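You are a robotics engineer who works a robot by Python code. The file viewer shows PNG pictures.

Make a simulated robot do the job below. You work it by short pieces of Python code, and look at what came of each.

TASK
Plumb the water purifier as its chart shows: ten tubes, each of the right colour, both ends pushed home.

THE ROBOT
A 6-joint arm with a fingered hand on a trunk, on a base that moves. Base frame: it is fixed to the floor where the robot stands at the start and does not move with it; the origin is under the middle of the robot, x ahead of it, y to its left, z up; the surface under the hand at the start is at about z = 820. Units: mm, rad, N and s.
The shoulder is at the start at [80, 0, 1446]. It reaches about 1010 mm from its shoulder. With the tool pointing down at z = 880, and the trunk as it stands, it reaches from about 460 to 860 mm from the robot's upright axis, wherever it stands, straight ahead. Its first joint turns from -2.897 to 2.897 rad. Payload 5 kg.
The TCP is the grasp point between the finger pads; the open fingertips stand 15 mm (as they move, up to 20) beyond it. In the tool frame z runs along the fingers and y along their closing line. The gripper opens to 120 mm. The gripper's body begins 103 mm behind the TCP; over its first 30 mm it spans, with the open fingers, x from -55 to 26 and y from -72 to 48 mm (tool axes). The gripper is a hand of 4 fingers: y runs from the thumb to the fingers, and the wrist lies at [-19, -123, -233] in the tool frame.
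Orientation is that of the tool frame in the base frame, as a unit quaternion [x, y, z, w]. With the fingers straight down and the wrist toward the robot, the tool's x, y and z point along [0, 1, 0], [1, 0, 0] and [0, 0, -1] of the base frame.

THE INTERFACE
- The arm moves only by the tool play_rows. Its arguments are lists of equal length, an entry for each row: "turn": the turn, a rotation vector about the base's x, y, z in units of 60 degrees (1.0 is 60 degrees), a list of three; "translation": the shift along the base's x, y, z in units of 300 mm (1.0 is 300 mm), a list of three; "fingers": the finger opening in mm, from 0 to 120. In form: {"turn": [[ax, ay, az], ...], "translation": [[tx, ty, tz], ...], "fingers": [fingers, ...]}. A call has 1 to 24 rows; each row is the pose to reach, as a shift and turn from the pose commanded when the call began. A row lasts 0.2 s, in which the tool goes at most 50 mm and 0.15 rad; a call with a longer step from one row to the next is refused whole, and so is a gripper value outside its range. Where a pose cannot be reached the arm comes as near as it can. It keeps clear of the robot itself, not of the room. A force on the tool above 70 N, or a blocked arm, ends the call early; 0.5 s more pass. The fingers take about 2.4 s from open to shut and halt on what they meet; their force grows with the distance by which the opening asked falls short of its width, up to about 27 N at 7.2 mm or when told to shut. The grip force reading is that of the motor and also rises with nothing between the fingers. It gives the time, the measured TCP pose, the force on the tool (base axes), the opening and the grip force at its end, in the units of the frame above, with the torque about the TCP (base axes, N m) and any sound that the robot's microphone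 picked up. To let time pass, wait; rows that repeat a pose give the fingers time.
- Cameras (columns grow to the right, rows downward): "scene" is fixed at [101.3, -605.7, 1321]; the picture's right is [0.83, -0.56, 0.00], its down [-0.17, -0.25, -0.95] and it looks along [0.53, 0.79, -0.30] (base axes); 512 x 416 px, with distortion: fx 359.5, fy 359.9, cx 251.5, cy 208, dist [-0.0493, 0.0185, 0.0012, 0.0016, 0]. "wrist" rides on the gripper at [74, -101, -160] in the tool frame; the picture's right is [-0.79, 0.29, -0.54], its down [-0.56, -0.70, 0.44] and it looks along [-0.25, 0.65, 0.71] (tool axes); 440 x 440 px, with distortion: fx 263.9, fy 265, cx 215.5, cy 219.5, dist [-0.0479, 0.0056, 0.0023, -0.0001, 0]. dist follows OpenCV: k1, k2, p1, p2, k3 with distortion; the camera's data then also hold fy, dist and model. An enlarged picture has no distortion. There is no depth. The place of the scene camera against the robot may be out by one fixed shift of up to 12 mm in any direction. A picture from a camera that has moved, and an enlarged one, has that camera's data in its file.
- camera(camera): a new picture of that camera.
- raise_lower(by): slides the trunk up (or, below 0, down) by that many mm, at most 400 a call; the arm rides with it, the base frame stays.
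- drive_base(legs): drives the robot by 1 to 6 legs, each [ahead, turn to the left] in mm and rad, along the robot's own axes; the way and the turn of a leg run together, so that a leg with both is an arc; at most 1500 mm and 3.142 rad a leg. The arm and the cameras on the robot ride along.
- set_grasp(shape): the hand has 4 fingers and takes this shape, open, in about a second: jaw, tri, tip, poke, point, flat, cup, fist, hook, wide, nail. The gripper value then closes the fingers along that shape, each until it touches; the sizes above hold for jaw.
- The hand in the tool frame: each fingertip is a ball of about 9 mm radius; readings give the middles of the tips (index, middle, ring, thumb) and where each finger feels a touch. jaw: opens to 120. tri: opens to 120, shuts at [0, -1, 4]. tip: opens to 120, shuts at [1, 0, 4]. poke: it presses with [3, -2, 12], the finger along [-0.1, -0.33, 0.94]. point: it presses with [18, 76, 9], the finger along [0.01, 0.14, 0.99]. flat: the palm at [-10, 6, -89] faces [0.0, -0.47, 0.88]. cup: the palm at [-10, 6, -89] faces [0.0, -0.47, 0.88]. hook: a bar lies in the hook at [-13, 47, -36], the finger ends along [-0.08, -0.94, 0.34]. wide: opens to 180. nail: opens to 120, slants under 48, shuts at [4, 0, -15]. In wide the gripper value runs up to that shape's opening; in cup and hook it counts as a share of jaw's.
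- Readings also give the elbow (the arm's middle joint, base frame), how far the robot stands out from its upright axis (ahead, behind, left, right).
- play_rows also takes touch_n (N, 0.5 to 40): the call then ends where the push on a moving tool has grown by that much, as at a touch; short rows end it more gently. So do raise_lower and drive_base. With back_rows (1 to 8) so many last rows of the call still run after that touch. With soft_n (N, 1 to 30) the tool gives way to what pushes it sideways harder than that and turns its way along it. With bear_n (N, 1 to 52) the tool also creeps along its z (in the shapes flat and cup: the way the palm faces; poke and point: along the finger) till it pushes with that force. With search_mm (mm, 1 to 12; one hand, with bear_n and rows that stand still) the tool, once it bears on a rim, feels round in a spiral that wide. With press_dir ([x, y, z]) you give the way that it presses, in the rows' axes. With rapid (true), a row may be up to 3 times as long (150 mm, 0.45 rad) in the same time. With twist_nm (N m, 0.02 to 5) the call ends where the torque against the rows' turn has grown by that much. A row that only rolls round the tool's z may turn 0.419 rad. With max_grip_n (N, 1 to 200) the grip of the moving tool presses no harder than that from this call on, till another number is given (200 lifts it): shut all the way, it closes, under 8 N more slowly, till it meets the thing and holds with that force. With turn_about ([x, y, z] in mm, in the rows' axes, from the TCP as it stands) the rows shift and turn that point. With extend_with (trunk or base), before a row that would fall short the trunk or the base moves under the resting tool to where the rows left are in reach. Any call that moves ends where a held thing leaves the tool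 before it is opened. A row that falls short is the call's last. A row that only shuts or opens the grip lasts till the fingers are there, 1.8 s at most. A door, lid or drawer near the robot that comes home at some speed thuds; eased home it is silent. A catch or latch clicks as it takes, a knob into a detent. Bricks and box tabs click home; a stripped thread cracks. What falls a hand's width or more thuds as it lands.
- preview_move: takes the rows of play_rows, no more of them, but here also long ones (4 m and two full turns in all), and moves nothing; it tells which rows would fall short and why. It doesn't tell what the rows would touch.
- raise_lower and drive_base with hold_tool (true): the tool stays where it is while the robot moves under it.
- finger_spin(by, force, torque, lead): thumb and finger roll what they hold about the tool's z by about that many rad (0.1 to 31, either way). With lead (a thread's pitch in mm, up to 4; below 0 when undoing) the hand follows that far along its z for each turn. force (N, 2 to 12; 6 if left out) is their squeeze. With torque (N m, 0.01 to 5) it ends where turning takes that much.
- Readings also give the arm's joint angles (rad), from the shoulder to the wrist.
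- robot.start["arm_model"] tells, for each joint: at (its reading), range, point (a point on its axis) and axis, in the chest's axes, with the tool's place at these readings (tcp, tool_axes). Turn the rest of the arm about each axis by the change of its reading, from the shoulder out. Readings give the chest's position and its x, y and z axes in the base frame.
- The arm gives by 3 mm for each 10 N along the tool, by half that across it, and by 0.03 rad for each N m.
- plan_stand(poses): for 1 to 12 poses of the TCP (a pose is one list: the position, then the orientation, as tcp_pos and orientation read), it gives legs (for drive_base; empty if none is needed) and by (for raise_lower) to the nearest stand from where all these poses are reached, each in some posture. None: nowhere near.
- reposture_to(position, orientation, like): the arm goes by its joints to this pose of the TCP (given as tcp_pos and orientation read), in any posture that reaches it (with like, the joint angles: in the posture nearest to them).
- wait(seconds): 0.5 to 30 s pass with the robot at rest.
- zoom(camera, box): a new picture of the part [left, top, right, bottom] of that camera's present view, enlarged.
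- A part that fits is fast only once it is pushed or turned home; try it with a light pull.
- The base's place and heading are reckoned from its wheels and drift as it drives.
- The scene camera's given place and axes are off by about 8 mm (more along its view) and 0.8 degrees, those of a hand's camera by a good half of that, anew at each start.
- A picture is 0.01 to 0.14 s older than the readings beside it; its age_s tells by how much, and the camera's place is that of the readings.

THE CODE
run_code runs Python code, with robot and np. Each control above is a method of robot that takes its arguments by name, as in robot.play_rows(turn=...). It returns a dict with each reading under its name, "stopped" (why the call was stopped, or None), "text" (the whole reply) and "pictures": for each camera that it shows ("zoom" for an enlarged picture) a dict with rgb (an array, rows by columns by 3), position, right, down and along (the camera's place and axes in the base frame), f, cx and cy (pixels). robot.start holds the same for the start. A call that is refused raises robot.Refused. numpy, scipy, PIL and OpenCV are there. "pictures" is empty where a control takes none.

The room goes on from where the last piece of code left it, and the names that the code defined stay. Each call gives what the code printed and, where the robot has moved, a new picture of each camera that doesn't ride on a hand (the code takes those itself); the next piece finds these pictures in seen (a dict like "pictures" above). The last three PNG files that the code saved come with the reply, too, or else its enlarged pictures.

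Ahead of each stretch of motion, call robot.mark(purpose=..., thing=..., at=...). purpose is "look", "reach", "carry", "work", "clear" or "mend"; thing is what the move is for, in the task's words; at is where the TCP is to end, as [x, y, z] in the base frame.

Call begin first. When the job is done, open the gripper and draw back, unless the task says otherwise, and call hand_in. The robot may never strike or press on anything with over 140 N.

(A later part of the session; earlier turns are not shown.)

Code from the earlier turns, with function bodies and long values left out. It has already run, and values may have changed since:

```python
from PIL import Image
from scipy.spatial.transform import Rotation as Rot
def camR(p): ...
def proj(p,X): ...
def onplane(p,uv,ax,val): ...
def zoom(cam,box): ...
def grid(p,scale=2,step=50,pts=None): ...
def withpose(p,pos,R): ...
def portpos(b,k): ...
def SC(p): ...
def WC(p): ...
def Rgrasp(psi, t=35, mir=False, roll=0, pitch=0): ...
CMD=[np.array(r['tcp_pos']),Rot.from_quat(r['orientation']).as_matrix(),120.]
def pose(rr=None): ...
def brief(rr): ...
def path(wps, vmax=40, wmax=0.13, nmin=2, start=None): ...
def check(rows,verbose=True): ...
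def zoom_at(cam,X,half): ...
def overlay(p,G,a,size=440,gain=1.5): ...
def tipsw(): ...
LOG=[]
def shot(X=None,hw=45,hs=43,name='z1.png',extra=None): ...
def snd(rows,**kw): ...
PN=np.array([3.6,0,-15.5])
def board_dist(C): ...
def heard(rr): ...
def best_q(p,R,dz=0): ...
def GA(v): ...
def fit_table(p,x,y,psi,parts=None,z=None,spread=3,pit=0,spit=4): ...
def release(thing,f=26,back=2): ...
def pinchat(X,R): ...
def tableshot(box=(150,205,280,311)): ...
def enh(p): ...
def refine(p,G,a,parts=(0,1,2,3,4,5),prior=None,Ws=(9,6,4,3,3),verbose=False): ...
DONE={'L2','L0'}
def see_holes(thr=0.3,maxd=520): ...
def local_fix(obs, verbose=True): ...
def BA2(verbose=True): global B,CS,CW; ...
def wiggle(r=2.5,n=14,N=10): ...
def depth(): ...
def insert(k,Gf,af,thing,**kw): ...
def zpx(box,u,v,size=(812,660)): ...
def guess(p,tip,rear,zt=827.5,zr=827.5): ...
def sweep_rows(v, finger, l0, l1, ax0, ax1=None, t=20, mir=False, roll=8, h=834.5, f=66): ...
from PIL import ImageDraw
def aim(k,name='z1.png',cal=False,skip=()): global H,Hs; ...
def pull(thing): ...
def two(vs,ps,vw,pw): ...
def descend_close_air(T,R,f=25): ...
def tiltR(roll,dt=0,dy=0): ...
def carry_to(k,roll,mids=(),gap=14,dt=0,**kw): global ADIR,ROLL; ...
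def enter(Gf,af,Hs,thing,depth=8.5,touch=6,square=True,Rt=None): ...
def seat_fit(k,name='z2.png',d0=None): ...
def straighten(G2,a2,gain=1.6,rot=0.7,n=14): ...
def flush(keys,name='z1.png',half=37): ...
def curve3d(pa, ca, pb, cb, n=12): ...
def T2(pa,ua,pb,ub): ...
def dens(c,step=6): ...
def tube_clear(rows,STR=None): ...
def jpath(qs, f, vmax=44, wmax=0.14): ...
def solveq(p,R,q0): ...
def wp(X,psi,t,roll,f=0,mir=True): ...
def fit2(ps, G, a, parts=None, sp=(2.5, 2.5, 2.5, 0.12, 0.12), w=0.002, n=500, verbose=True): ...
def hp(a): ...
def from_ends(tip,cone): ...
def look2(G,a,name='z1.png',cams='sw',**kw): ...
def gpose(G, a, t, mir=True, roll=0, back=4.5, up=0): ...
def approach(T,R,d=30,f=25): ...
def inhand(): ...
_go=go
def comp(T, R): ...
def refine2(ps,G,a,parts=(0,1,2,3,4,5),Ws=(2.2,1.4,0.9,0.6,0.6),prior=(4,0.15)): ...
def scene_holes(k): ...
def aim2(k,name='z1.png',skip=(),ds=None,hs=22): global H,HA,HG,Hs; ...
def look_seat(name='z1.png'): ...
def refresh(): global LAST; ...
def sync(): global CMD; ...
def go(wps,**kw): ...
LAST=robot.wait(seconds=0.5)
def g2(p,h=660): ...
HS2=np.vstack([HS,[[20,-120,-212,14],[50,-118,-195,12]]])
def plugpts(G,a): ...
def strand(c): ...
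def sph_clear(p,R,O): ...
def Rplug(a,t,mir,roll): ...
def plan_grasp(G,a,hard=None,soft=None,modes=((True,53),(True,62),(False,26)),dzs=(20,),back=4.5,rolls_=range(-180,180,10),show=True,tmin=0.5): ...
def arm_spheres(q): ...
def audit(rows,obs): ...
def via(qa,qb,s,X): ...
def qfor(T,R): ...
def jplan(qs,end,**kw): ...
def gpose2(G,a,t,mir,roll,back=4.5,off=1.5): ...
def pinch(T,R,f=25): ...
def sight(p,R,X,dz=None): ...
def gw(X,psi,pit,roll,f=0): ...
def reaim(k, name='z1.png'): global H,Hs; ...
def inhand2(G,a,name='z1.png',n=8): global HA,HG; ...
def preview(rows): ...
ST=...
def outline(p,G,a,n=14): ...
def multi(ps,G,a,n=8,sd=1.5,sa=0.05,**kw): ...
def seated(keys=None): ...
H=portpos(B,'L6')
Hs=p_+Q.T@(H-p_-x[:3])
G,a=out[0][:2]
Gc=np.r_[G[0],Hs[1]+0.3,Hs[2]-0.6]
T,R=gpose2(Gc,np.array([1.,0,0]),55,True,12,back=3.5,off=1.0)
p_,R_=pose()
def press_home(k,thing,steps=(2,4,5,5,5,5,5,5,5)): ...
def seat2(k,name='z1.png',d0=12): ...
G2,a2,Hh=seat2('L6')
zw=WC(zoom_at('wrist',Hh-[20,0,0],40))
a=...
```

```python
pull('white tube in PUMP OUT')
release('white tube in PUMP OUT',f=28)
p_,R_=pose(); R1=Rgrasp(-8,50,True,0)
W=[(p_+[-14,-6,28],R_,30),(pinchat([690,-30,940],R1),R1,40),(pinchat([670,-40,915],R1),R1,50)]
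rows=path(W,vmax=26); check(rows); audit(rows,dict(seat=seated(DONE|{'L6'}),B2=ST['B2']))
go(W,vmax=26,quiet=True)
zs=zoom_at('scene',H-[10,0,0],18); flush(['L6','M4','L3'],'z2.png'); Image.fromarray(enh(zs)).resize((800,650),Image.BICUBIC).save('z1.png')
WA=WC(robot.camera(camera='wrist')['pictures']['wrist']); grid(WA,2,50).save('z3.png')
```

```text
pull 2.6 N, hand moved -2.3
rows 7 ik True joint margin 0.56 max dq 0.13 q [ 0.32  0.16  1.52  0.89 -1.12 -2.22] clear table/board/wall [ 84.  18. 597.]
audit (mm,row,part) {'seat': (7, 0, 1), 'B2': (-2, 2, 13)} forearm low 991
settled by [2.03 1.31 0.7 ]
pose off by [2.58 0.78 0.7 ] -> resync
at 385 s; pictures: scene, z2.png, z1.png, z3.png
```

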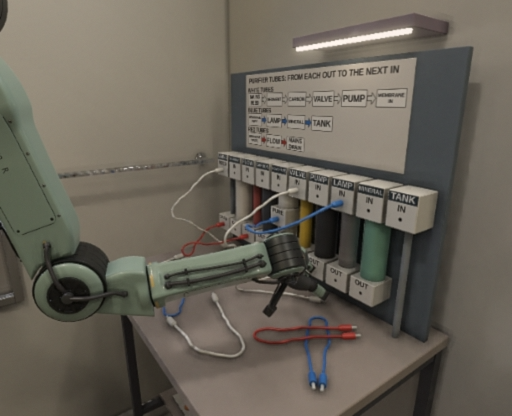

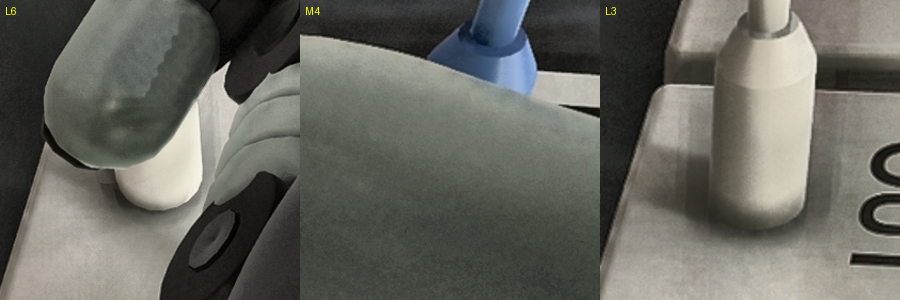

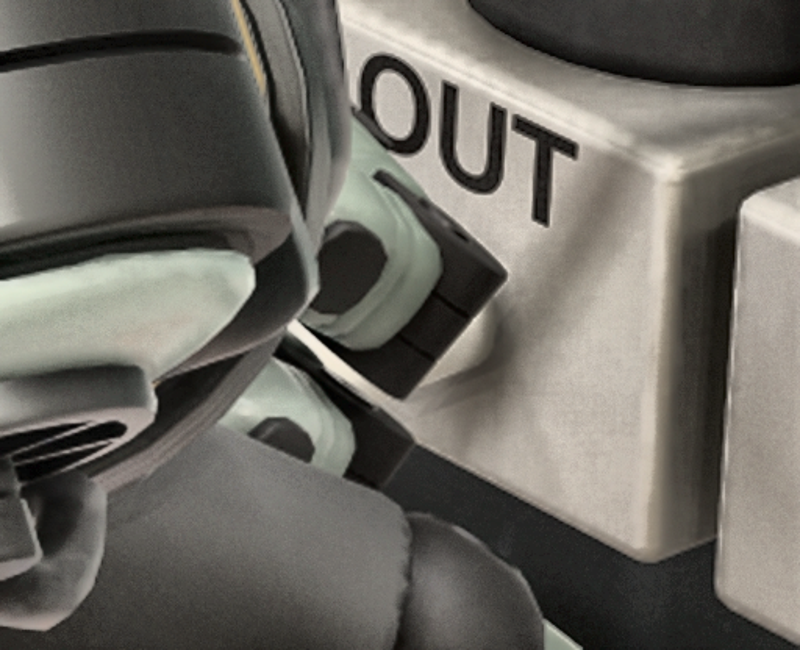

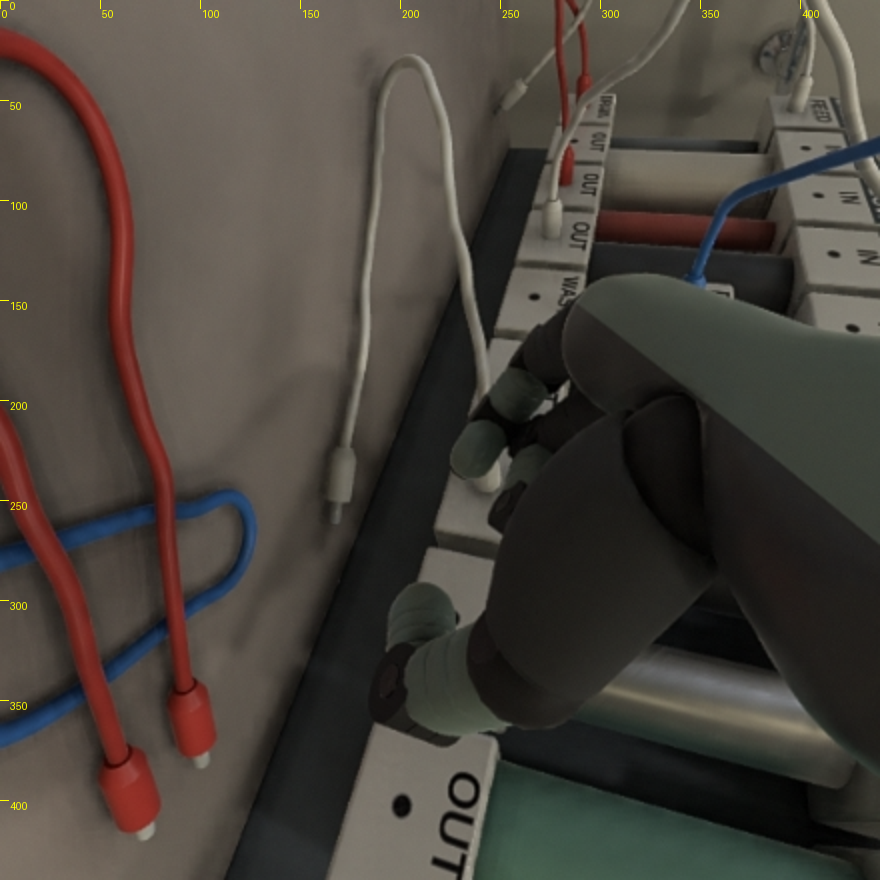

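```python
DONE.add('L6'); refresh(); p_,R_=pose(); obs=see_holes(thr=0.6); x=local_fix(obs); Q=Rot.from_rotvec(x[3:]).as_matrix()
def fixcam(c): c=WC(c); return withpose(c,p_+x[:3]+Q@(np.array(c['position'])-p_),Q@camR(c))
def depth_pic(z,k,S=3,hw=16):
    X=portpos(B,k); im=Image.fromarray(enh(z)).resize((z['rgb'].shape[1]*S,z['rgb'].shape[0]*S),Image.BICUBIC); d=ImageDraw.Draw(im); an=np.linspace(0,2*np.pi,40)
    for g,c in ((0,'lime'),(2,'red')):
        for u in proj(z,X+np.c_[-g+0*an,7.5*np.cos(an),7.5*np.sin(an)]): u=(u+.5)*S; d.ellipse([u[0]-1,u[1]-1,u[0]+1,u[1]+1],fill=c)
    u=(proj(z,X-[4,0,0])+.5)*S; s=z['f']/np.linalg.norm(np.array(z['position'])-X)*hw*S
    return np.array(im.crop([int(u[0]-s),int(u[1]-s),int(u[0]+s),int(u[1]+s)]).resize((480,480),Image.BICUBIC))
zs=SC(zoom_at('scene',portpos(B,'L6'),43))
Image.fromarray(np.hstack([depth_pic(fixcam(zoom_at('wrist',portpos(B,k),37)),k) for k in ('L6','L3')]+[depth_pic(zs,'L6')])).save('z1.png')
```

```text
holes [('U3', 1.11, [-0.1, 0.1]), ('U4', 1.05, [0.0, -0.2]), ('L4', 1.17, [0.2, -0.0]), ('L8', 1.35, [-0.2, 0.2])] fix [-1.38 -1.83 -0.81] [-0.05 -0.09  0.02] sd [0.94 0.35 0.31]
at 385 s; pictures: z1.png
```

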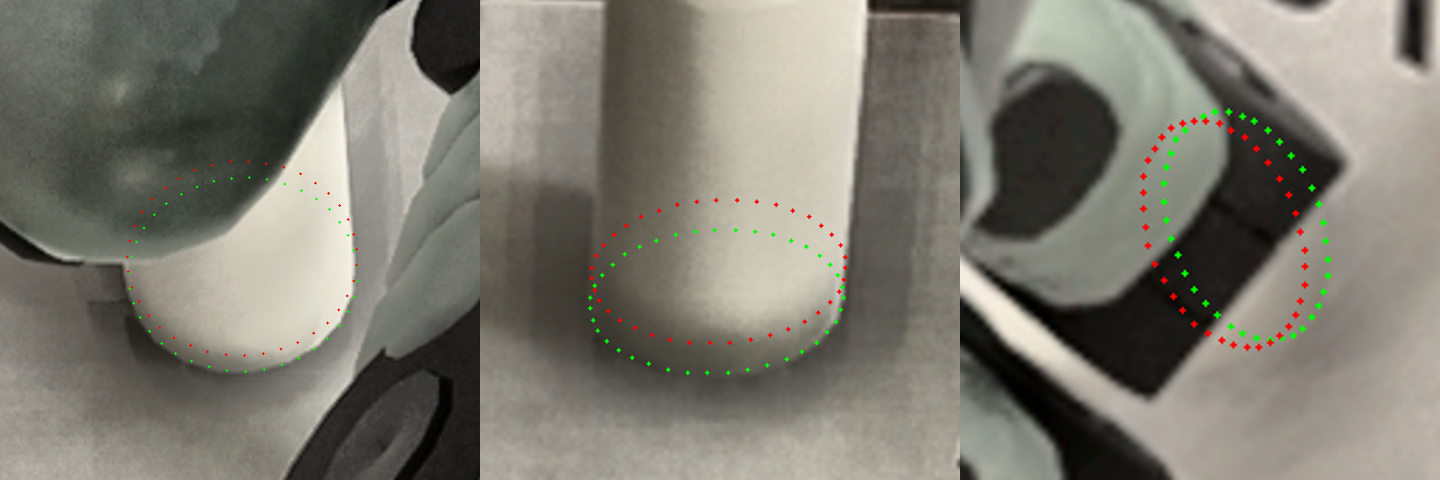

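```python
H=portpos(B,'L6'); Hs=p_+Q.T@(H-p_-x[:3]); Gc=Hs-[16,0,0]; T,R=gpose2(Gc,np.array([1.,0,0]),55,True,12,back=3.5,off=1.2); Tc,Rc=comp(T,R)
W=[(Tc+[-30,-28,32],Rc,30),(Tc+[-14,-5,24],Rc,25),(Tc,Rc,25)]
rows=path(W,vmax=20); check(rows); audit(rows,dict(seat=seated(),B2=ST['B2'])); print([round(float(sph_clear(p,R_,seated())[0])) for p,R_,f in rows])
```

```text
rows 8 ik True joint margin 0.51 max dq 0.10 q [ 0.24  0.33  1.15  1.24 -1.05 -2.49] clear table/board/wall [ 73.  10. 596.]
audit (mm,row,part) {'seat': (4, 7, 1), 'B2': (2, 4, 13)} forearm low 981
[35, 33, 28, 26, 22, 12, 5, 4]
at 385 s; pictures: none, as the robot has not moved
```

```python
robot.mark(purpose='work',thing='white plug in PUMP OUT: try with a pull',at=T.tolist())
rr=_go(W,vmax=20,quiet=True); brief(rr)
assert np.linalg.norm(rr['wrist_force'])<4
rr=snd([(Tc,Rc,0)]*2,max_grip_n=5,quiet=True); rr=snd([(Tc,Rc,0)]*2,max_grip_n=200); x0=pose()[0][0]
for dx in (2.5,4,5.5):
    rr=snd([(Tc-[dx,0,0],Rc,0)]*3,quiet=True); print(dx,rr['mean force'],'hand moved %.1f'%(pose()[0][0]-x0),heard(rr))
    if rr['mean force'][0]>6.5: break
G2,a2,Hh=seat2('L6',d0=14)
```

```text
t 387.2 {'stopped': None, 'tcp_pos': [747.4, 28.8, 904.2], 'wrist_force': [0.6, -0.4, -0.4], 'ft_torque': [0.02, -0.03, 0.01], 'finger_gap': 25.0, 'grasp_force': 0.0} tips [4.1, 22.3, -13.5] [3.0, -22.9, -18.1]
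   joints allow a turn about the tool's z of: [1.396, -1.396]
t 389.9 {'stopped': None, 'tcp_pos': [747.0, 29.0, 903.8], 'wrist_force': [-0.9, 1.4, -0.5], 'ft_torque': [-0.02, 0.01, 0.04], 'finger_gap': 8.0, 'grasp_force': 26.9} tips [4.9, 13.2, -14.0] [1.8, -15.8, -17.5]
   mean force: [0.04, 1.56, 0.31] | touch: [[1.0, 6.4, -9.5], -, -, [-0.5, -7.9, -12.3]] | joints allow a turn about the tool's z of: [1.396, -1.396]
2.5 [1.92, 1.38, 0.22] hand moved -0.1 False
4 [5.91, 1.99, -0.1] hand moved 0.3 False
5.5 [8.08, 2.56, 0.16] hand moved -0.6 False
holes [('U2', 0.94, [-0.1, 0.1]), ('U3', 1.0, [0.0, -0.2]), ('L4', 1.12, [0.1, 0.3]), ('L5', 1.12, [0.1, -0.4]), ('L7', 1.43, [-0.0, 0.2])] fix [-0.81 -1.7   0.48] [ 0.01 -0.12 -0.04] sd [0.59 0.18 0.11]
(51, 105) depth 9.4 [-2.68  0.1 ] [-0.38  0.9 ] in hand [  3.61  -3.   -15.22]
(47, 104) depth 7.4 [-3.72  0.32] [0.76 1.68] in hand [  4.42  -3.98 -17.08]
(45, 105) depth 5.3 [-5.04  0.49] [0.75 1.92] in hand [  5.23  -5.25 -18.98]
(45, 98) depth 11.2 [-0.78 -0.15] [2.02 0.29] in hand [  3.06  -1.18 -13.34]
at 392 s; pictures: scene, z1.png
```

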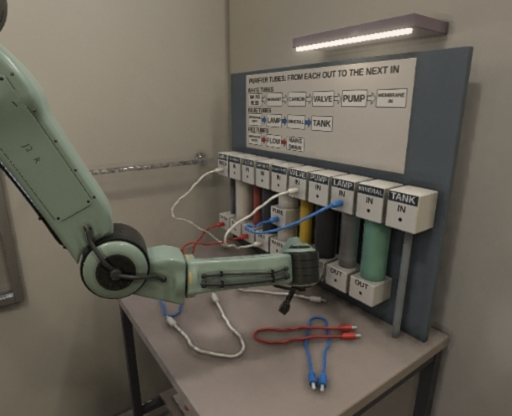

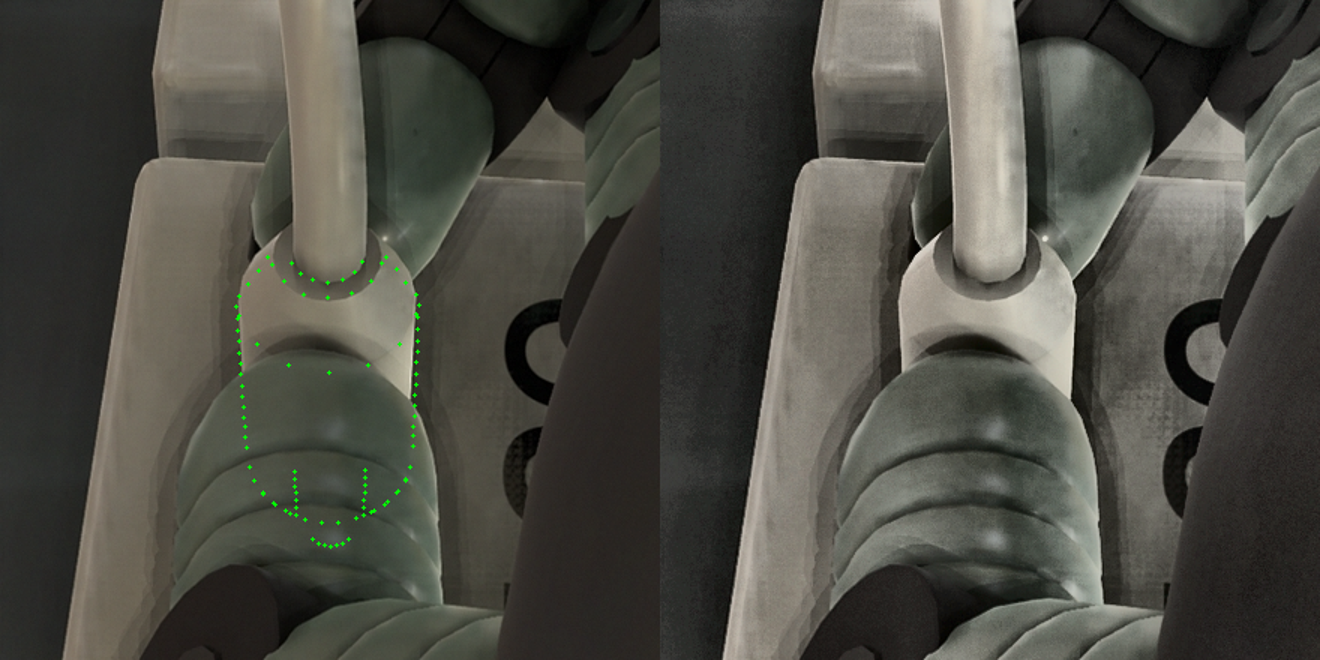

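```python
rr=snd([(Tc+[dx,0,0],Rc,0) for dx in (-1,3,5.5,5.5)]); release('white tube in PUMP OUT',f=28)
SZ=SC(zoom('scene',[295,283,338,318])); x_,y_,psi=738,12,-55; v,sc=fit_table(SZ,x_,y_,psi,spread=6); print(v,sc); G,a=GA(v)
SA=SC(zoom('scene',[225,255,335,344])); Image.fromarray(np.hstack([np.array(overlay(SZ,G,a,size=416)),np.array(grid(SA,1,50))])).save('z1.png')
print('lower',[onplane(WA,u,2,824).round(0) for u in ((173,222),(181,175),(186,120),(189,70),(195,36),(205,30))])
WB=WC(robot.camera(camera='wrist')['pictures']['wrist']); grid(WB,2,50).save('z2.png')
```

```text
t 392.9 {'stopped': None, 'tcp_pos': [746.8, 30.4, 905.1], 'wrist_force': [-11.7, 2.2, 1.6], 'ft_torque': [-0.05, -0.05, 0.03], 'finger_gap': 7.7, 'grasp_force': 27.2} tips [5.0, 13.5, -13.7] [3.7, -16.6, -17.0]
   touch: [[0.1, 6.2, -8.2], -, -, [-0.7, -9.3, -10.9]] | joints allow a turn about the tool's z of: [1.396, -1.396]
[749.66  13.72 -49.66  -0.72] 0.9341063963545292
lower [array([751.,  35., 824.]), array([720.,  82., 824.]), array([676., 128., 824.]), array([635., 162., 824.]), array([613., 196., 824.]), array([618., 231., 824.])]
at 394 s; pictures: scene, z1.png, z2.png
```

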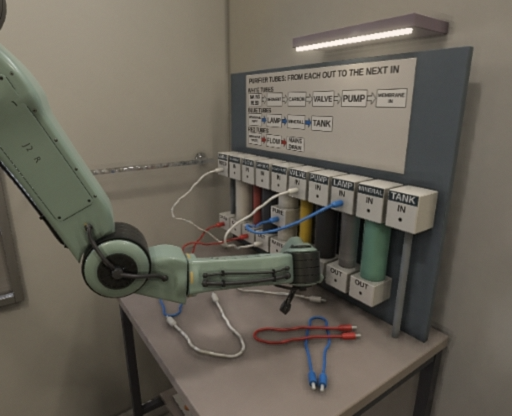

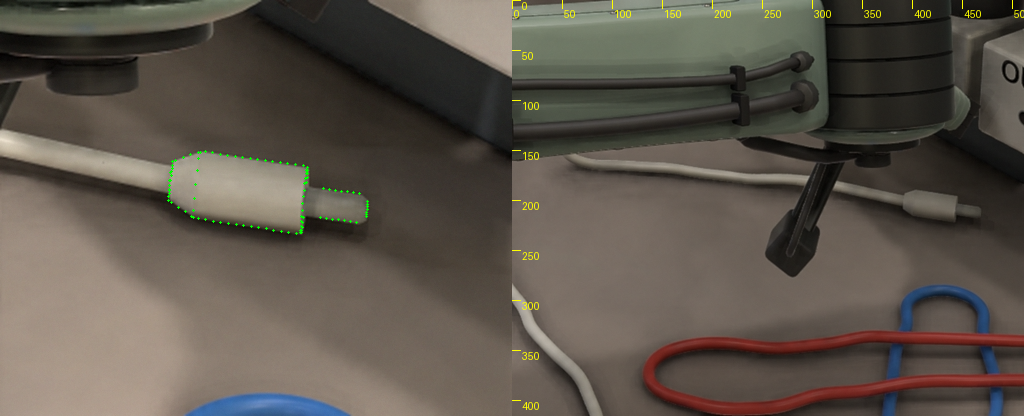

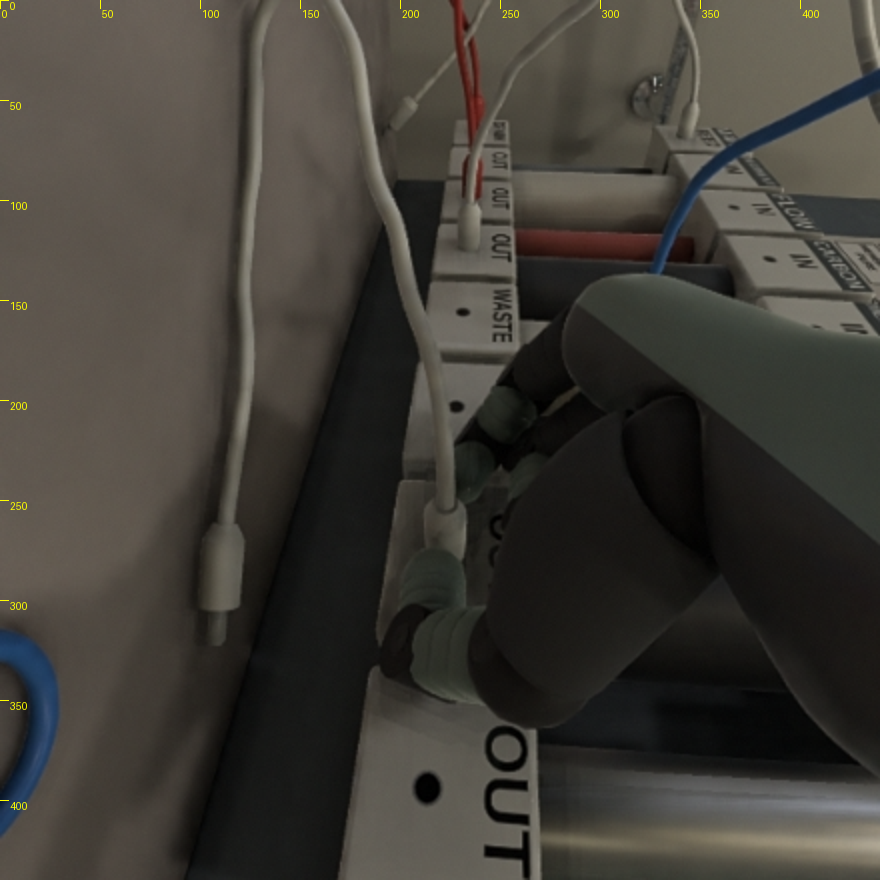

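```python
HS2=np.vstack([HS2[:21],[[-38,35,-57,11],[-39,35,-76,12],[-36,18,-36,11],[-13,35,-55,11],[-14,35,-76,12],[7,52,-72,12],[-16,38,-98,18],[-39,10,-108,20],[-16,12,-112,20],[7,12,-110,20]]])
low=np.array([onplane(SA,u,2,823) for u in ((390,199),(330,187),(250,177),(180,172),(110,165),(65,162))]); print(low.round(0))
print('upper',curve3d(WB,[(222,250),(220,200),(207,150),(195,105),(182,50),(165,0)],WA,[(245,228),(242,190),(233,135),(225,85),(216,42),(207,29)],6).round(0))
SEAT=seated(); LOW=dens(np.vstack([G-14*a,low[1:]]),1)
for back in (5,20,35,50,65):
    X=G-back*a if back<14 else LOW[back-14]; X=np.r_[X[:2],830]; best=[]
    for psi in range(-50,21,10):
        for t in (45,50,55,60,64):
            R=Rgrasp(psi,t,True,-2); T=pinchat(X,R); C=T+HS2[:,:3]@R.T; bd=(board_dist(C)-HS2[:,3]).min(); s0=sph_clear(T,R,SEAT)[0]; s1=sph_clear(T+[0,0,10],R,SEAT)[0]
            best.append((min(bd,s0),psi,t,bd,s0,s1))
    best=np.array(best); print('back',back,X.round(0)); 
    for psi in (-40,-20,0,20): b=best[best[:,1]==psi]; print('   ',b[b[:,0].argmax()].round(0))
```

```text
[[747.  33. 823.]
 [727.  63. 823.]
 [696. 100. 823.]
 [664. 129. 823.]
 [634. 160. 823.]
 [613. 178. 823.]]
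upper [[759.  55. 906.   0.]
 [704.  60. 904.   0.]
 [683.  89. 892.   0.]
 [660. 119. 880.   0.]
 [633. 143. 869.   0.]
 [607. 171. 855.   0.]]
back 5 [746.  18. 830.]
    [-11. -40.  64. -11.  16.   7.]
    [ -1. -20.  64.  -1.   8.   7.]
    [ 1.  0. 64.  1.  5.  6.]
    [ 5. 20. 64.  5.  6.  2.]
back 20 [739.  30. 830.]
    [ -8. -40.  64.  -8.  17.   7.]
    [ -0. -20.  64.  -0.  17.   7.]
    [ 7.  0. 64.  7. 15.  7.]
    [11. 20. 64. 11. 13.  6.]
back 35 [735.  45. 830.]
    [ -3. -40.  64.  -3.  23.  15.]
    [  1. -20.  64.   1.  22.  14.]
    [10.  0. 64. 10. 21. 13.]
    [15. 20. 64. 15. 17. 12.]
back 50 [730.  59. 830.]
    [ -1. -40.  64.  -1.  32.  26.]
    [  5. -20.  64.   5.  31.  25.]
    [14.  0. 64. 14. 30. 23.]
    [20. 20. 64. 20. 23. 22.]
back 65 [723.  71. 830.]
    [  2. -40.  64.   2.  43.  38.]
    [ 11. -20.  64.  11.  42.  37.]
    [21.  0. 64. 21. 41. 35.]
    [27. 20. 64. 27. 30. 31.]
at 394 s; pictures: none, as the robot has not moved
```

```python
XP=np.r_[(G-22*a)[:2],830.3]; Rp=Rgrasp(5,62,True,-2); print(XP)
p_,R_=pose(); R1=Rgrasp(0,56,True,6)
def w_(X,R,f): return (pinchat(X,R),R,f)
W=[(p_+[-16,-5,26],R_,30),w_([680,-25,925],R1,34),w_([660,-15,862],Rp,38),w_([685,18,843],Rp,38)]
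W2=[w_(XP+[-25,0,10],Rp,38),w_(XP+[-3,0,9],Rp,38),w_(XP,Rp,38)]
UP=strand([(722,28,909),(705,45,906),(683,89,892),(660,119,880),(633,143,869),(607,171,855)])
rows=path(W+W2,vmax=24); check(rows); audit(rows,dict(seat=SEAT,B2=ST['B2'],R2=ST['R2'],UP=UP,Q=plugpts(G,a)))
for p,R,f in rows: C=p+HS2[:,:3]@R.T; print((p+R@PN).round(0),'seat %.0f(%d)'%sph_clear(p,R,SEAT),'board %.0f'%(board_dist(C)-HS2[:,3]).min(),'table %.0f'%(C[:,2]-HS2[:,3]-820)[2:].min(),'up %.0f(%d)'%sph_clear(p,R,UP))
```

```text
[735.42  30.48 830.3 ]
rows 14 ik True joint margin 0.02 max dq 0.13 q [ 0.21  0.38  0.86  1.3  -0.92 -2.98] clear table/board/wall [  2.  12. 592.]
audit (mm,row,part) {'seat': (7, 0, 1), 'B2': (4, 2, 13), 'R2': (11, 13, 18), 'UP': (-12, 12, 22), 'Q': (-3, 13, 1)} forearm low 920
[730.  27. 920.] seat 7(1) board 12 table 82 up 13(1)
[721.  24. 935.] seat 18(1) board 20 table 97 up 21(0)
[708.  12. 935.] seat 17(0) board 34 table 98 up 18(0)
[693. -10. 931.] seat 20(0) board 49 table 96 up 27(0)
[681. -25. 926.] seat 32(0) board 60 table 92 up 40(2)
[672. -24. 911.] seat 35(0) board 67 table 80 up 41(2)
[664. -21. 886.] seat 40(11) board 76 table 56 up 45(11)
[660. -16. 864.] seat 40(11) board 83 table 36 up 41(11)
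[666.  -3. 852.] seat 34(23) board 77 table 23 up 30(11)
[681.  15. 844.] seat 23(23) board 62 table 15 up 11(11)
[699.  27. 841.] seat 14(10) board 44 table 13 up 1(11)
[721.  30. 840.] seat 10(10) board 22 table 11 up -5(21)
[733.  30. 838.] seat 8(10) board 10 table 10 up -12(22)
[735.  30. 830.] seat 15(28) board 10 table 2 up -8(12)
at 394 s; pictures: none, as the robot has not moved
```

```python
Rp=Rgrasp(-4,62,True,-3)
W=[(p_+[-16,-5,26],R_,30),w_([680,-25,925],R1,34),w_([660,-15,862],Rp,38),w_([685,20,843],Rp,38),w_(XP+[-28,0,10],Rp,38)]
W2=[w_(XP+[-3,0,8],Rp,38),w_(XP,Rp,38)]
def safe(W,minseat=4,**kw):
    rows=path(W,**kw); ok=check(rows); S=seated(); m=min(sph_clear(p,R,S)[0] for p,R,f in rows); b=min((board_dist(p+HS2[2:,:3]@R.T)-HS2[2:,3]).min() for p,R,f in rows); print('seated plugs %.1f board %.1f'%(m,b))
    if not ok or m<minseat or b<0: raise RuntimeError('not safe')
    return rows
safe(W+W2,vmax=24)
robot.mark(purpose='mend',thing='white plug: draw it out from under the block',at=W2[-1][0].tolist())
go(W,vmax=24,quiet=True); brief(LAST)
zw=WC(zoom_at('wrist',XP,70)); zs=SC(zoom_at('scene',XP,35)); Image.fromarray(np.hstack([np.array(overlay(p,G,a,size=600)) for p in (zs,zw)])).save('z1.png')
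```

```text
rows 14 ik True joint margin 0.17 max dq 0.10 q [ 0.15  0.3   0.99  1.25 -0.74 -2.83] clear table/board/wall [  1.   7. 587.]
seated plugs 6.5 board 6.9
settled by [ 0.87  1.69 -1.64]
pose off by [-1.28  1.99  2.05] -> resync
t 396.8 {'stopped': None, 'tcp_pos': [721.4650266804481, 31.188951355509488, 838.2601243573395], 'wrist_force': [-1.3, -1.1, 0.1], 'ft_torque': [0.04, -0.05, 0.01], 'finger_gap': 37.2, 'grasp_force': 0.0} tips [3.2, 28.7, -15.5] [3.1, -29.3, -16.2]
   joints allow a turn about the tool's z of: [0.698, -1.92]
at 397 s; pictures: scene, z1.png
```

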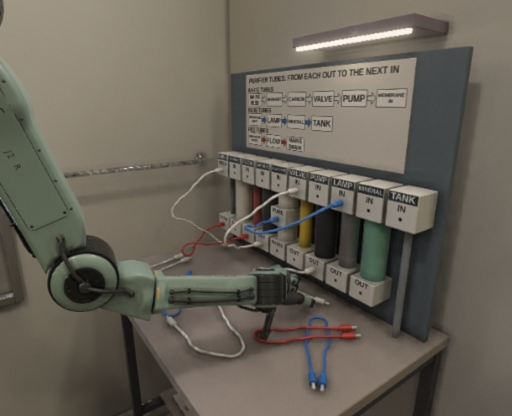

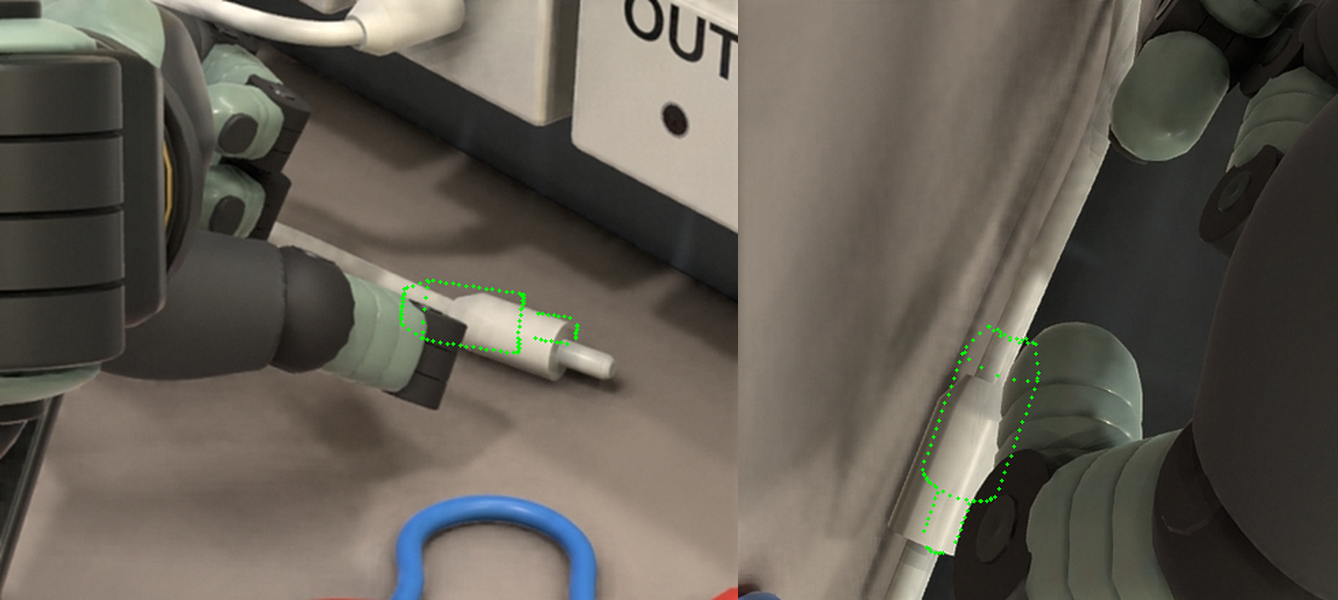

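```python
k=600/416; kw=600/440
tip=T2(zw,((905-738)/kw,598/kw),zs,(612/k,367/k)); cone=T2(zw,((985-738)/kw,378/kw),zs,(455/k,310/k)); print(tip,cone)
G,a=multi([zs,zw],*from_ends(onplane(zs,(612/k,367/k),2,826),cone))
L=curve3d(zs,[(455/k,310/k),(400/k,287/k),(340/k,258/k),(280/k,231/k)],zw,[((u-738)/kw,v_/kw) for u,v_ in ((985,378),(1015,305),(1050,240),(1085,175),(1110,110),(1130,30))],6); print(L.round(1)); print(tipsw())
```

```text
[769.1 -20.6 824.5   1.6] [754.3  19.4 824.8   0. ]
    [145, 76] [757.81   5.1  824.43] [-71.   -0.4] tip z 824.2
    [145, 76] [757.81   5.1  824.43] [-71.1  -0.4] tip z 824.2
    [145, 76] [757.81   5.1  824.43] [-71.   -0.4] tip z 824.2
[[754.3  19.4 824.8   0. ]
 [751.9  30.1 824.6   0. ]
 [748.9  40.2 825.5   0. ]
 [745.7  50.  826.9   0. ]
 [742.2  59.9 828.3   0.1]
 [739.6  70.9 828.7   0. ]]
[[708.23  61.03 841.16]
 [703.81   3.31 844.68]]
at 397 s; pictures: z1.png
```

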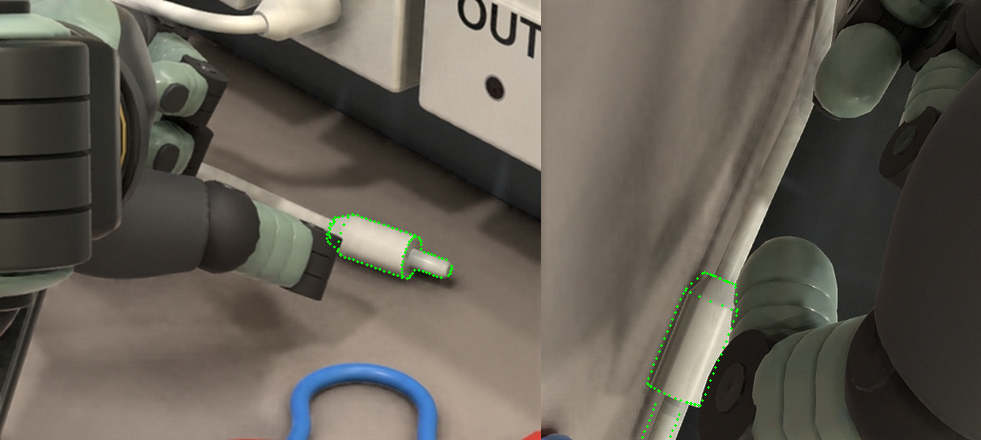

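```python
IT=np.array([0,69,4.]); HO=HS2.copy(); HO[0]=[0,69,4,9.5]; HO[1]=[0,-69,2,10]; HO[2]=[2,66,-22,11]; HO[3]=[5,60,-55,12]; HO[5]=[2,-68,-25,12]; HO[6]=[3,-64,-58,14]; HO[26]=[7,52,-75,12]
def report(p,R,S=None):
    S=HO if S is None else S; C=p+S[:,:3]@R.T; b=board_dist(C)-S[:,3]; tb=C[:,2]-S[:,3]-820; f=lambda O:(np.linalg.norm(C[:,None]-O[None,:,:3],axis=2)-O[None,:,3]-S[:,3:4]).min(1)
    return 'board %.0f(%d) table %.0f(%d) seat %.0f(%d) up %.0f(%d) R2 %.0f'%(b.min(),b.argmin(),tb[1:].min(),1+tb[1:].argmin(),f(SEAT).min(),f(SEAT).argmin(),f(UP).min(),f(UP).argmin(),f(ST['R2']).min())
for psi in (-10,0,10):
    for t,roll in ((66,-8),(70,-12),(74,-15)):
        R=Rgrasp(psi,t,True,roll); p=np.array([758,45,837.])-R@IT; print(psi,t,roll,report(p,R),[best_q(p,R,dz) for dz in (20,-40)])
```

```text
-10 66 -8 board 12(11) table 15(2) seat -5(21) up -4(21) R2 34 [([0.2, 0.21, 1.18, 1.13, -0.68, -2.76], 0.24), ([0.2, 0.18, 1.4, 0.94, -0.78, -2.51], 0.49)]
-10 70 -12 board 15(11) table 13(2) seat -3(21) up -4(21) R2 39 [([0.19, 0.19, 1.2, 1.13, -0.64, -2.85], 0.15), ([0.19, 0.16, 1.42, 0.93, -0.74, -2.6], 0.41)]
-10 74 -15 board 13(1) table 12(2) seat 0(21) up -3(21) R2 38 [([0.18, 0.18, 1.2, 1.19, -0.6, -2.98], 0.02), ([0.18, 0.14, 1.42, 0.96, -0.7, -2.7], 0.3)]
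0 66 -8 board 6(23) table 15(2) seat -4(22) up -1(21) R2 39 [([0.27, 0.32, 1.03, 1.21, -0.88, -2.95], 0.05), ([0.27, 0.27, 1.27, 1.07, -0.97, -2.72], 0.28)]
0 70 -12 board 8(1) table 13(2) seat -3(21) up -1(21) R2 44 [([0.26, 0.29, 1.06, 1.23, -0.85, -3.04], -0.04), ([0.26, 0.25, 1.3, 1.08, -0.93, -2.81], 0.19)]
0 74 -15 board 1(1) table 12(2) seat -2(21) up 1(21) R2 44 [([0.25, 0.28, 1.06, 1.27, -0.82, 3.12], -0.12), ([0.25, 0.23, 1.3, 1.11, -0.9, -2.92], 0.08)]
10 66 -8 board -2(23) table 15(2) seat 0(21) up 3(21) R2 42 [([0.31, 0.46, 0.8, 1.26, -1.06, -3.13], -0.13), ([0.31, 0.39, 1.09, 1.15, -1.14, -2.89], 0.11)]
10 70 -12 board -1(5) table 13(2) seat 1(21) up 2(21) R2 44 [([0.31, 0.43, 0.84, 1.27, -1.03, 3.06], -0.06), ([0.31, 0.37, 1.13, 1.16, -1.11, -2.98], 0.02)]
10 74 -15 board -6(5) table 12(2) seat 2(21) up 3(21) R2 42 [([0.31, 0.41, 0.85, 1.31, -1.01, 2.95], 0.05), ([0.31, 0.35, 1.14, 1.19, -1.08, -3.09], -0.08)]
at 397 s; pictures: none, as the robot has not moved
```

```python
Rh=Rgrasp(-10,68,True,-10); p_,R_=pose()
W=[(p_+[-22,-22,5],R_,50),(np.array([690,22,850.])-Rh@IT,Rh,100),(np.array([700,22,848.])-Rh@IT,Rh,120)]
rows=safe(W,vmax=22); print(report(*rows[-1][:2]))
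go(W,vmax=22,quiet=True); rr=snd([(CMD[0],CMD[1],120)]); refresh(); print(tipsw())
SZ=SC(zoom('scene',[290,275,345,320])); v,sc=fit_table(SZ,752,8,-60,spread=7); print(v,sc); G,a=GA(v)
WA=WC(robot.camera(camera='wrist')['pictures']['wrist']); Image.fromarray(np.hstack([np.array(overlay(SZ,G,a,size=660)),np.array(overlay(WA,G,a,size=660))])).save('z1.png')
```

```text
rows 10 ik True joint margin 0.23 max dq 0.05 q [ 0.28  0.06  1.4   1.09 -0.76 -2.77] clear table/board/wall [ 14.  41. 591.]
seated plugs 11.7 board 40.6
board 54(0) table 25(2) seat 33(11) up 40(11) R2 39
settled by [-0.18 -1.01 -0.06]
t 400.2 {'stopped': None, 'tcp_pos': [685.3, -44.5, 862.7], 'wrist_force': [0.3, 0.1, 0.5], 'ft_torque': [0.03, -0.01, -0.02], 'finger_gap': 119.3, 'grasp_force': 0.0} tips [0.4, 68.2, 3.9] [0.0, -70.0, 2.1]
   mean force: [0.17, -0.14, -0.2] | joints allow a turn about the tool's z of: [0.524, -2.269]
[[ 700.54   19.64  848.82]
 [ 675.03 -113.82  874.14]]
[750.02   4.12 -50.22  -2.29] 0.8850306521350861
at 400 s; pictures: scene, z1.png
```

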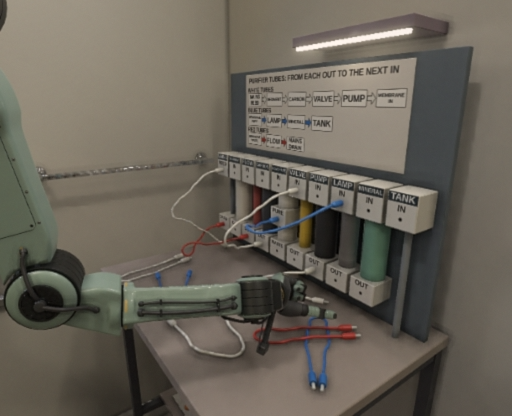

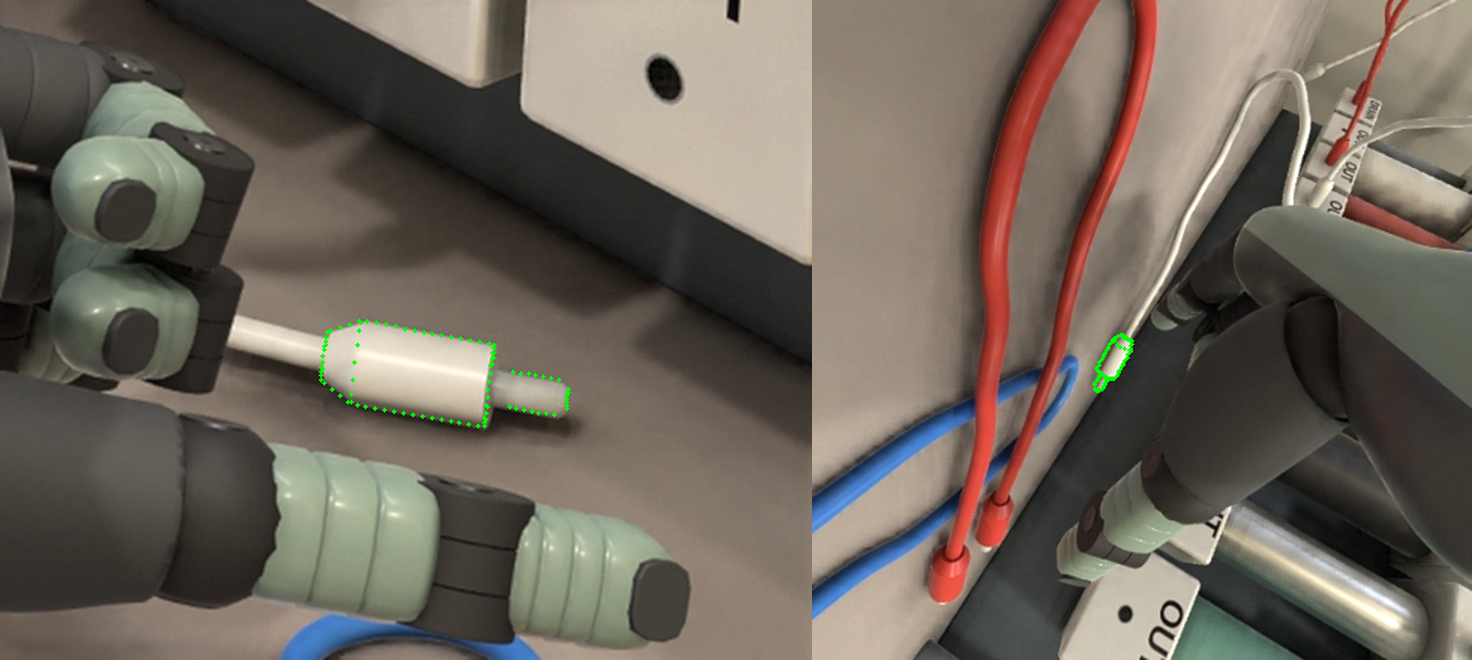

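```python
print(T2(WA,((1172-812)/1.5,262/1.5),SZ,(235/1.586,330/1.586)))
for psi,t,roll in ((-30,40,-8),(-25,44,-8),(-35,40,-8),(-20,48,-8)):
    R=Rgrasp(psi,t,True,roll); print(psi,t,roll,best_q(np.array([752,27,830])-R@IT,R,20))
    for X in ([720,22,847],[738,26,845],[750,27,841],[753,27,830],[700,14,830],[655,2,830]): print('    ',X,report(np.array(X)-R@IT,R))
```

```text
[728.2  55.9 826.7  22. ]
-30 40 -8 ([0.1, 0.23, 1.36, 0.34, -0.85, -1.55], 1.16)
     [720, 22, 847] board 34(11) table 35(2) seat 13(21) up 11(3) R2 35
     [738, 26, 845] board 16(11) table 33(2) seat 1(24) up 2(26) R2 30
     [750, 27, 841] board 4(11) table 29(2) seat -6(25) up -7(26) R2 26
     [753, 27, 830] board 1(11) table 18(2) seat -8(25) up -4(4) R2 15
     [700, 14, 830] board 54(11) table 18(2) seat 28(21) up 36(21) R2 15
     [655, 2, 830] board 100(11) table 18(2) seat 71(11) up 78(21) R2 25
-25 44 -8 ([0.12, 0.23, 1.35, 0.46, -0.82, -1.76], 1.19)
     [720, 22, 847] board 36(11) table 34(2) seat 14(21) up 17(3) R2 35
     [738, 26, 845] board 18(11) table 32(2) seat 5(24) up 7(3) R2 30
     [750, 27, 841] board 6(11) table 28(2) seat -3(25) up 1(26) R2 26
     [753, 27, 830] board 3(11) table 17(2) seat -3(22) up -1(22) R2 15
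     [700, 14, 830] board 56(11) table 17(2) seat 31(21) up 38(21) R2 15
     [655, 2, 830] board 101(11) table 17(2) seat 72(11) up 78(11) R2 26
-35 40 -8 ([0.06, 0.22, 1.39, 0.23, -0.82, -1.39], 1.18)
     [720, 22, 847] board 36(11) table 35(2) seat 12(21) up 8(3) R2 36
     [738, 26, 845] board 18(11) table 33(2) seat -0(24) up -2(26) R2 31
     [750, 27, 841] board 6(11) table 29(2) seat -5(25) up -10(26) R2 26
     [753, 27, 830] board 3(11) table 18(2) seat -8(25) up -9(4) R2 15
     [700, 14, 830] board 56(11) table 18(2) seat 28(21) up 35(3) R2 15
     [655, 2, 830] board 102(11) table 18(2) seat 72(11) up 75(3) R2 23
-20 48 -8 ([0.16, 0.22, 1.32, 0.59, -0.79, -1.98], 1.02)
     [720, 22, 847] board 37(11) table 32(2) seat 14(11) up 19(11) R2 35
     [738, 26, 845] board 19(11) table 30(2) seat 5(21) up 9(21) R2 30
     [750, 27, 841] board 7(11) table 26(2) seat 0(21) up 4(21) R2 26
     [753, 27, 830] board 4(11) table 15(2) seat -3(22) up 0(22) R2 15
     [700, 14, 830] board 57(11) table 15(2) seat 33(21) up 41(21) R2 15
     [655, 2, 830] board 102(0) table 15(2) seat 73(11) up 80(11) R2 27
at 400 s; pictures: none, as the robot has not moved
```

```python
def mins(p,R,S=HO):
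    C=p+S[:,:3]@R.T; f=lambda O:(np.linalg.norm(C[:,None]-O[None,:,:3],axis=2)-O[None,:,3]-S[:,3:4]).min()
    return (board_dist(C)-S[:,3]).min(),f(SEAT),f(UP),(C[:,2]-S[:,3]-820)[1:].min()
res=[]
for yy,xx in ((22,754),(25,751.5),(28,749)):
  for psi in range(-30,1,4):
    for t in range(44,61,4):
        for roll in (-4,-7):
            R=Rgrasp(psi,t,True,roll); m=np.min([mins(np.array(X)-R@IT,R) for X in ([xx-16,yy,845],[xx-3,yy,840],[xx,yy,830])],axis=0); res.append((min(m[:3]),yy,psi,t,roll,*m))
print(np.array(sorted(res,reverse=True)[:16]).round(1))
```

```text
[[ 11.7  28.   -2.   60.   -4.   11.7  14.2  16.5  10.4]
 [ 11.7  25.   -6.   60.   -4.   11.7  13.4  16.7  10.4]
 [ 11.7  28.   -6.   60.   -4.   14.2  11.7  15.   10.4]
 [ 11.1  22.  -10.   60.   -4.   11.1  12.3  16.8  10.4]
 [ 10.7  25.  -10.   60.   -4.   13.6  10.7  15.   10.4]
 [ 10.4  28.   -2.   60.   -7.   11.6  10.4  13.1  10.5]
 [  9.7  28.   -6.   56.   -4.   10.5   9.7  13.4  10.7]
 [  9.4  25.   -6.   60.   -7.   11.4   9.4  13.3  10.5]
 [  9.4  22.  -14.   60.   -4.   12.9   9.4  14.8  10.4]
 [  9.2  25.   -2.   60.   -4.    9.2  16.1  18.6  10.4]
 [  9.2  28.  -10.   60.   -4.   16.1   9.2  13.5  10.4]
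 [  9.2  22.   -6.   60.   -4.    9.2  15.4  18.9  10.4]
 [  9.1  25.   -2.   60.   -7.    9.1  12.2  15.1  10.5]
 [  9.   25.  -10.   56.   -4.   10.    9.   13.8  10.7]
 [  8.9  22.   -6.   60.   -7.    8.9  11.3  15.3  10.5]
 [  8.3  22.  -10.   60.   -7.   10.6   8.3  13.3  10.5]]
at 400 s; pictures: none, as the robot has not moved
```

```python
def it(X,psi,t,roll,f=120): R=Rgrasp(psi,t,True,roll); return (np.array(X,float)-R@IT,R,f)
W1=[it([716,24,848],-12,54,-6),it([736,26,846],-12,52,-5),it([749,27,842],-12,52,-5),it([752,27,835],-12,52,-5)]
rows=path(W1,vmax=16); check(rows); m=np.min([mins(p,R) for p,R,f in rows],axis=0); print(m); assert m[0]>3 and m[1]>3
robot.mark(purpose='mend',thing='white plug: hook it out from under the block',at=W1[-1][0].tolist())
rr=snd(rows); refresh(); print(tipsw()[0])
assert np.linalg.norm(rr['wrist_force'])<3
rr=snd([(CMD[0]-[0,0,d],CMD[1],120) for d in (2.5,5,7,9)],touch_n=1.5); print(tipsw()[0])
shot(np.array([745,20,830.]),hw=70,hs=30)
```

```text
rows 7 ik True joint margin 0.32 max dq 0.18 q [ 0.23  0.26  1.21  0.87 -0.84 -2.34] clear table/board/wall [ 21.   6. 649.]
[ 6.49  5.56  9.33 18.25]
t 401.9 {'stopped': None, 'tcp_pos': [735.1, -40.8, 842.2], 'wrist_force': [0.3, 0.6, 0.3], 'ft_torque': [0.0, -0.02, 0.02], 'finger_gap': 119.3, 'grasp_force': 0.0} tips [0.4, 68.2, 3.9] [0.0, -70.0, 2.1]
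   joints allow a turn about the tool's z of: [0.873, -1.745]
[753.24  24.46 834.98]
t 403.1 {'stopped': "stopped in row 3: the force on the tool changed by as much as was asked; the commanded pose now lies on the row's line, as far along as the tool got", 'tcp_pos': [734.5, -40.3, 840.3], 'wrist_force': [-0.8, 0.5, 1.0], 'ft_torque': [0.09, 0.0, 0.0], 'finger_gap': 116.9, 'grasp_force': 0.0} tips [-0.5, 66.0, 3.6] [0.0, -70.0, 2.1]
   touch: [[4.9, 58.7, 2.8], -, -, -] | joints allow a turn about the tool's z of: [0.873, -1.745] | stopped in row 3: the force on the tool changed by as much as was asked; the commanded pose now lies on the row's line, as far along as the tool got
[751.31  23.2  832.9 ]
at 403 s; pictures: scene, z1.png
```

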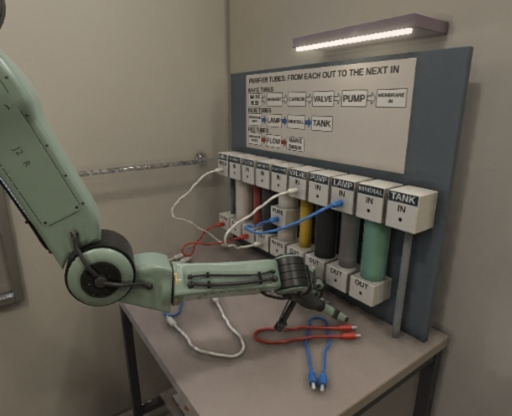

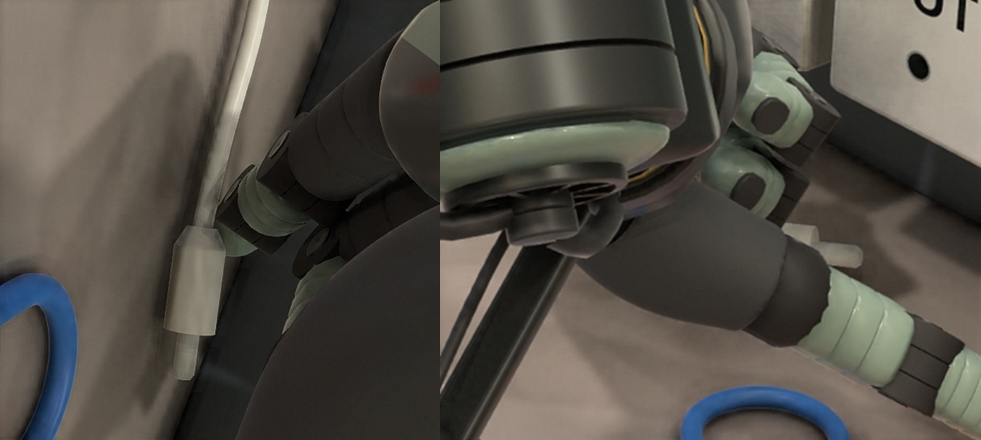

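```python
sync()
W=[it([735,20,831.5],-16,46,-6),it([712,13,831],-24,38,-7),it([680,6,831],-32,32,-8),it([640,4,831],-40,30,-8)]
rows=path(W,vmax=14,wmax=0.1); check(rows); m=np.min([mins(p,R) for p,R,f in rows],axis=0); print(m); audit(rows,dict(B2=ST['B2'],UP=UP)); assert m[0]>2 and m[1]>2
rr=snd(rows); refresh(); print(tipsw())
Image.fromarray(tableshot((215,250,365,372))).save('z1.png')
Image.fromarray(np.clip(robot.camera(camera='wrist')['pictures']['wrist']['rgb']*1.3,0,255).astype('uint8')).resize((660,660),Image.LANCZOS).save('z2.png')
```

```text
rows 13 ik True joint margin 0.71 max dq 0.14 q [ 0.14  0.01  1.71  0.25 -1.06 -1.27] clear table/board/wall [ 20.   9. 625.]
[ 9.27  7.98 12.7  16.59]
audit (mm,row,part) {'B2': (41, 7, 15), 'UP': (13, 0, 21)} forearm low 970
t 406.1 {'stopped': None, 'tcp_pos': [594.4, -44.9, 843.4], 'wrist_force': [-0.3, 0.1, 0.1], 'ft_torque': [0.0, -0.04, -0.06], 'finger_gap': 119.9, 'grasp_force': 0.1} tips [-0.2, 69.8, 2.7] [0.0, -70.0, 2.1]
   joints allow a turn about the tool's z of: [3.491, -2.269]
[[641.69   6.16 830.73]
 [552.37 -99.52 850.64]]
at 406 s; pictures: scene, z1.png, z2.png
```

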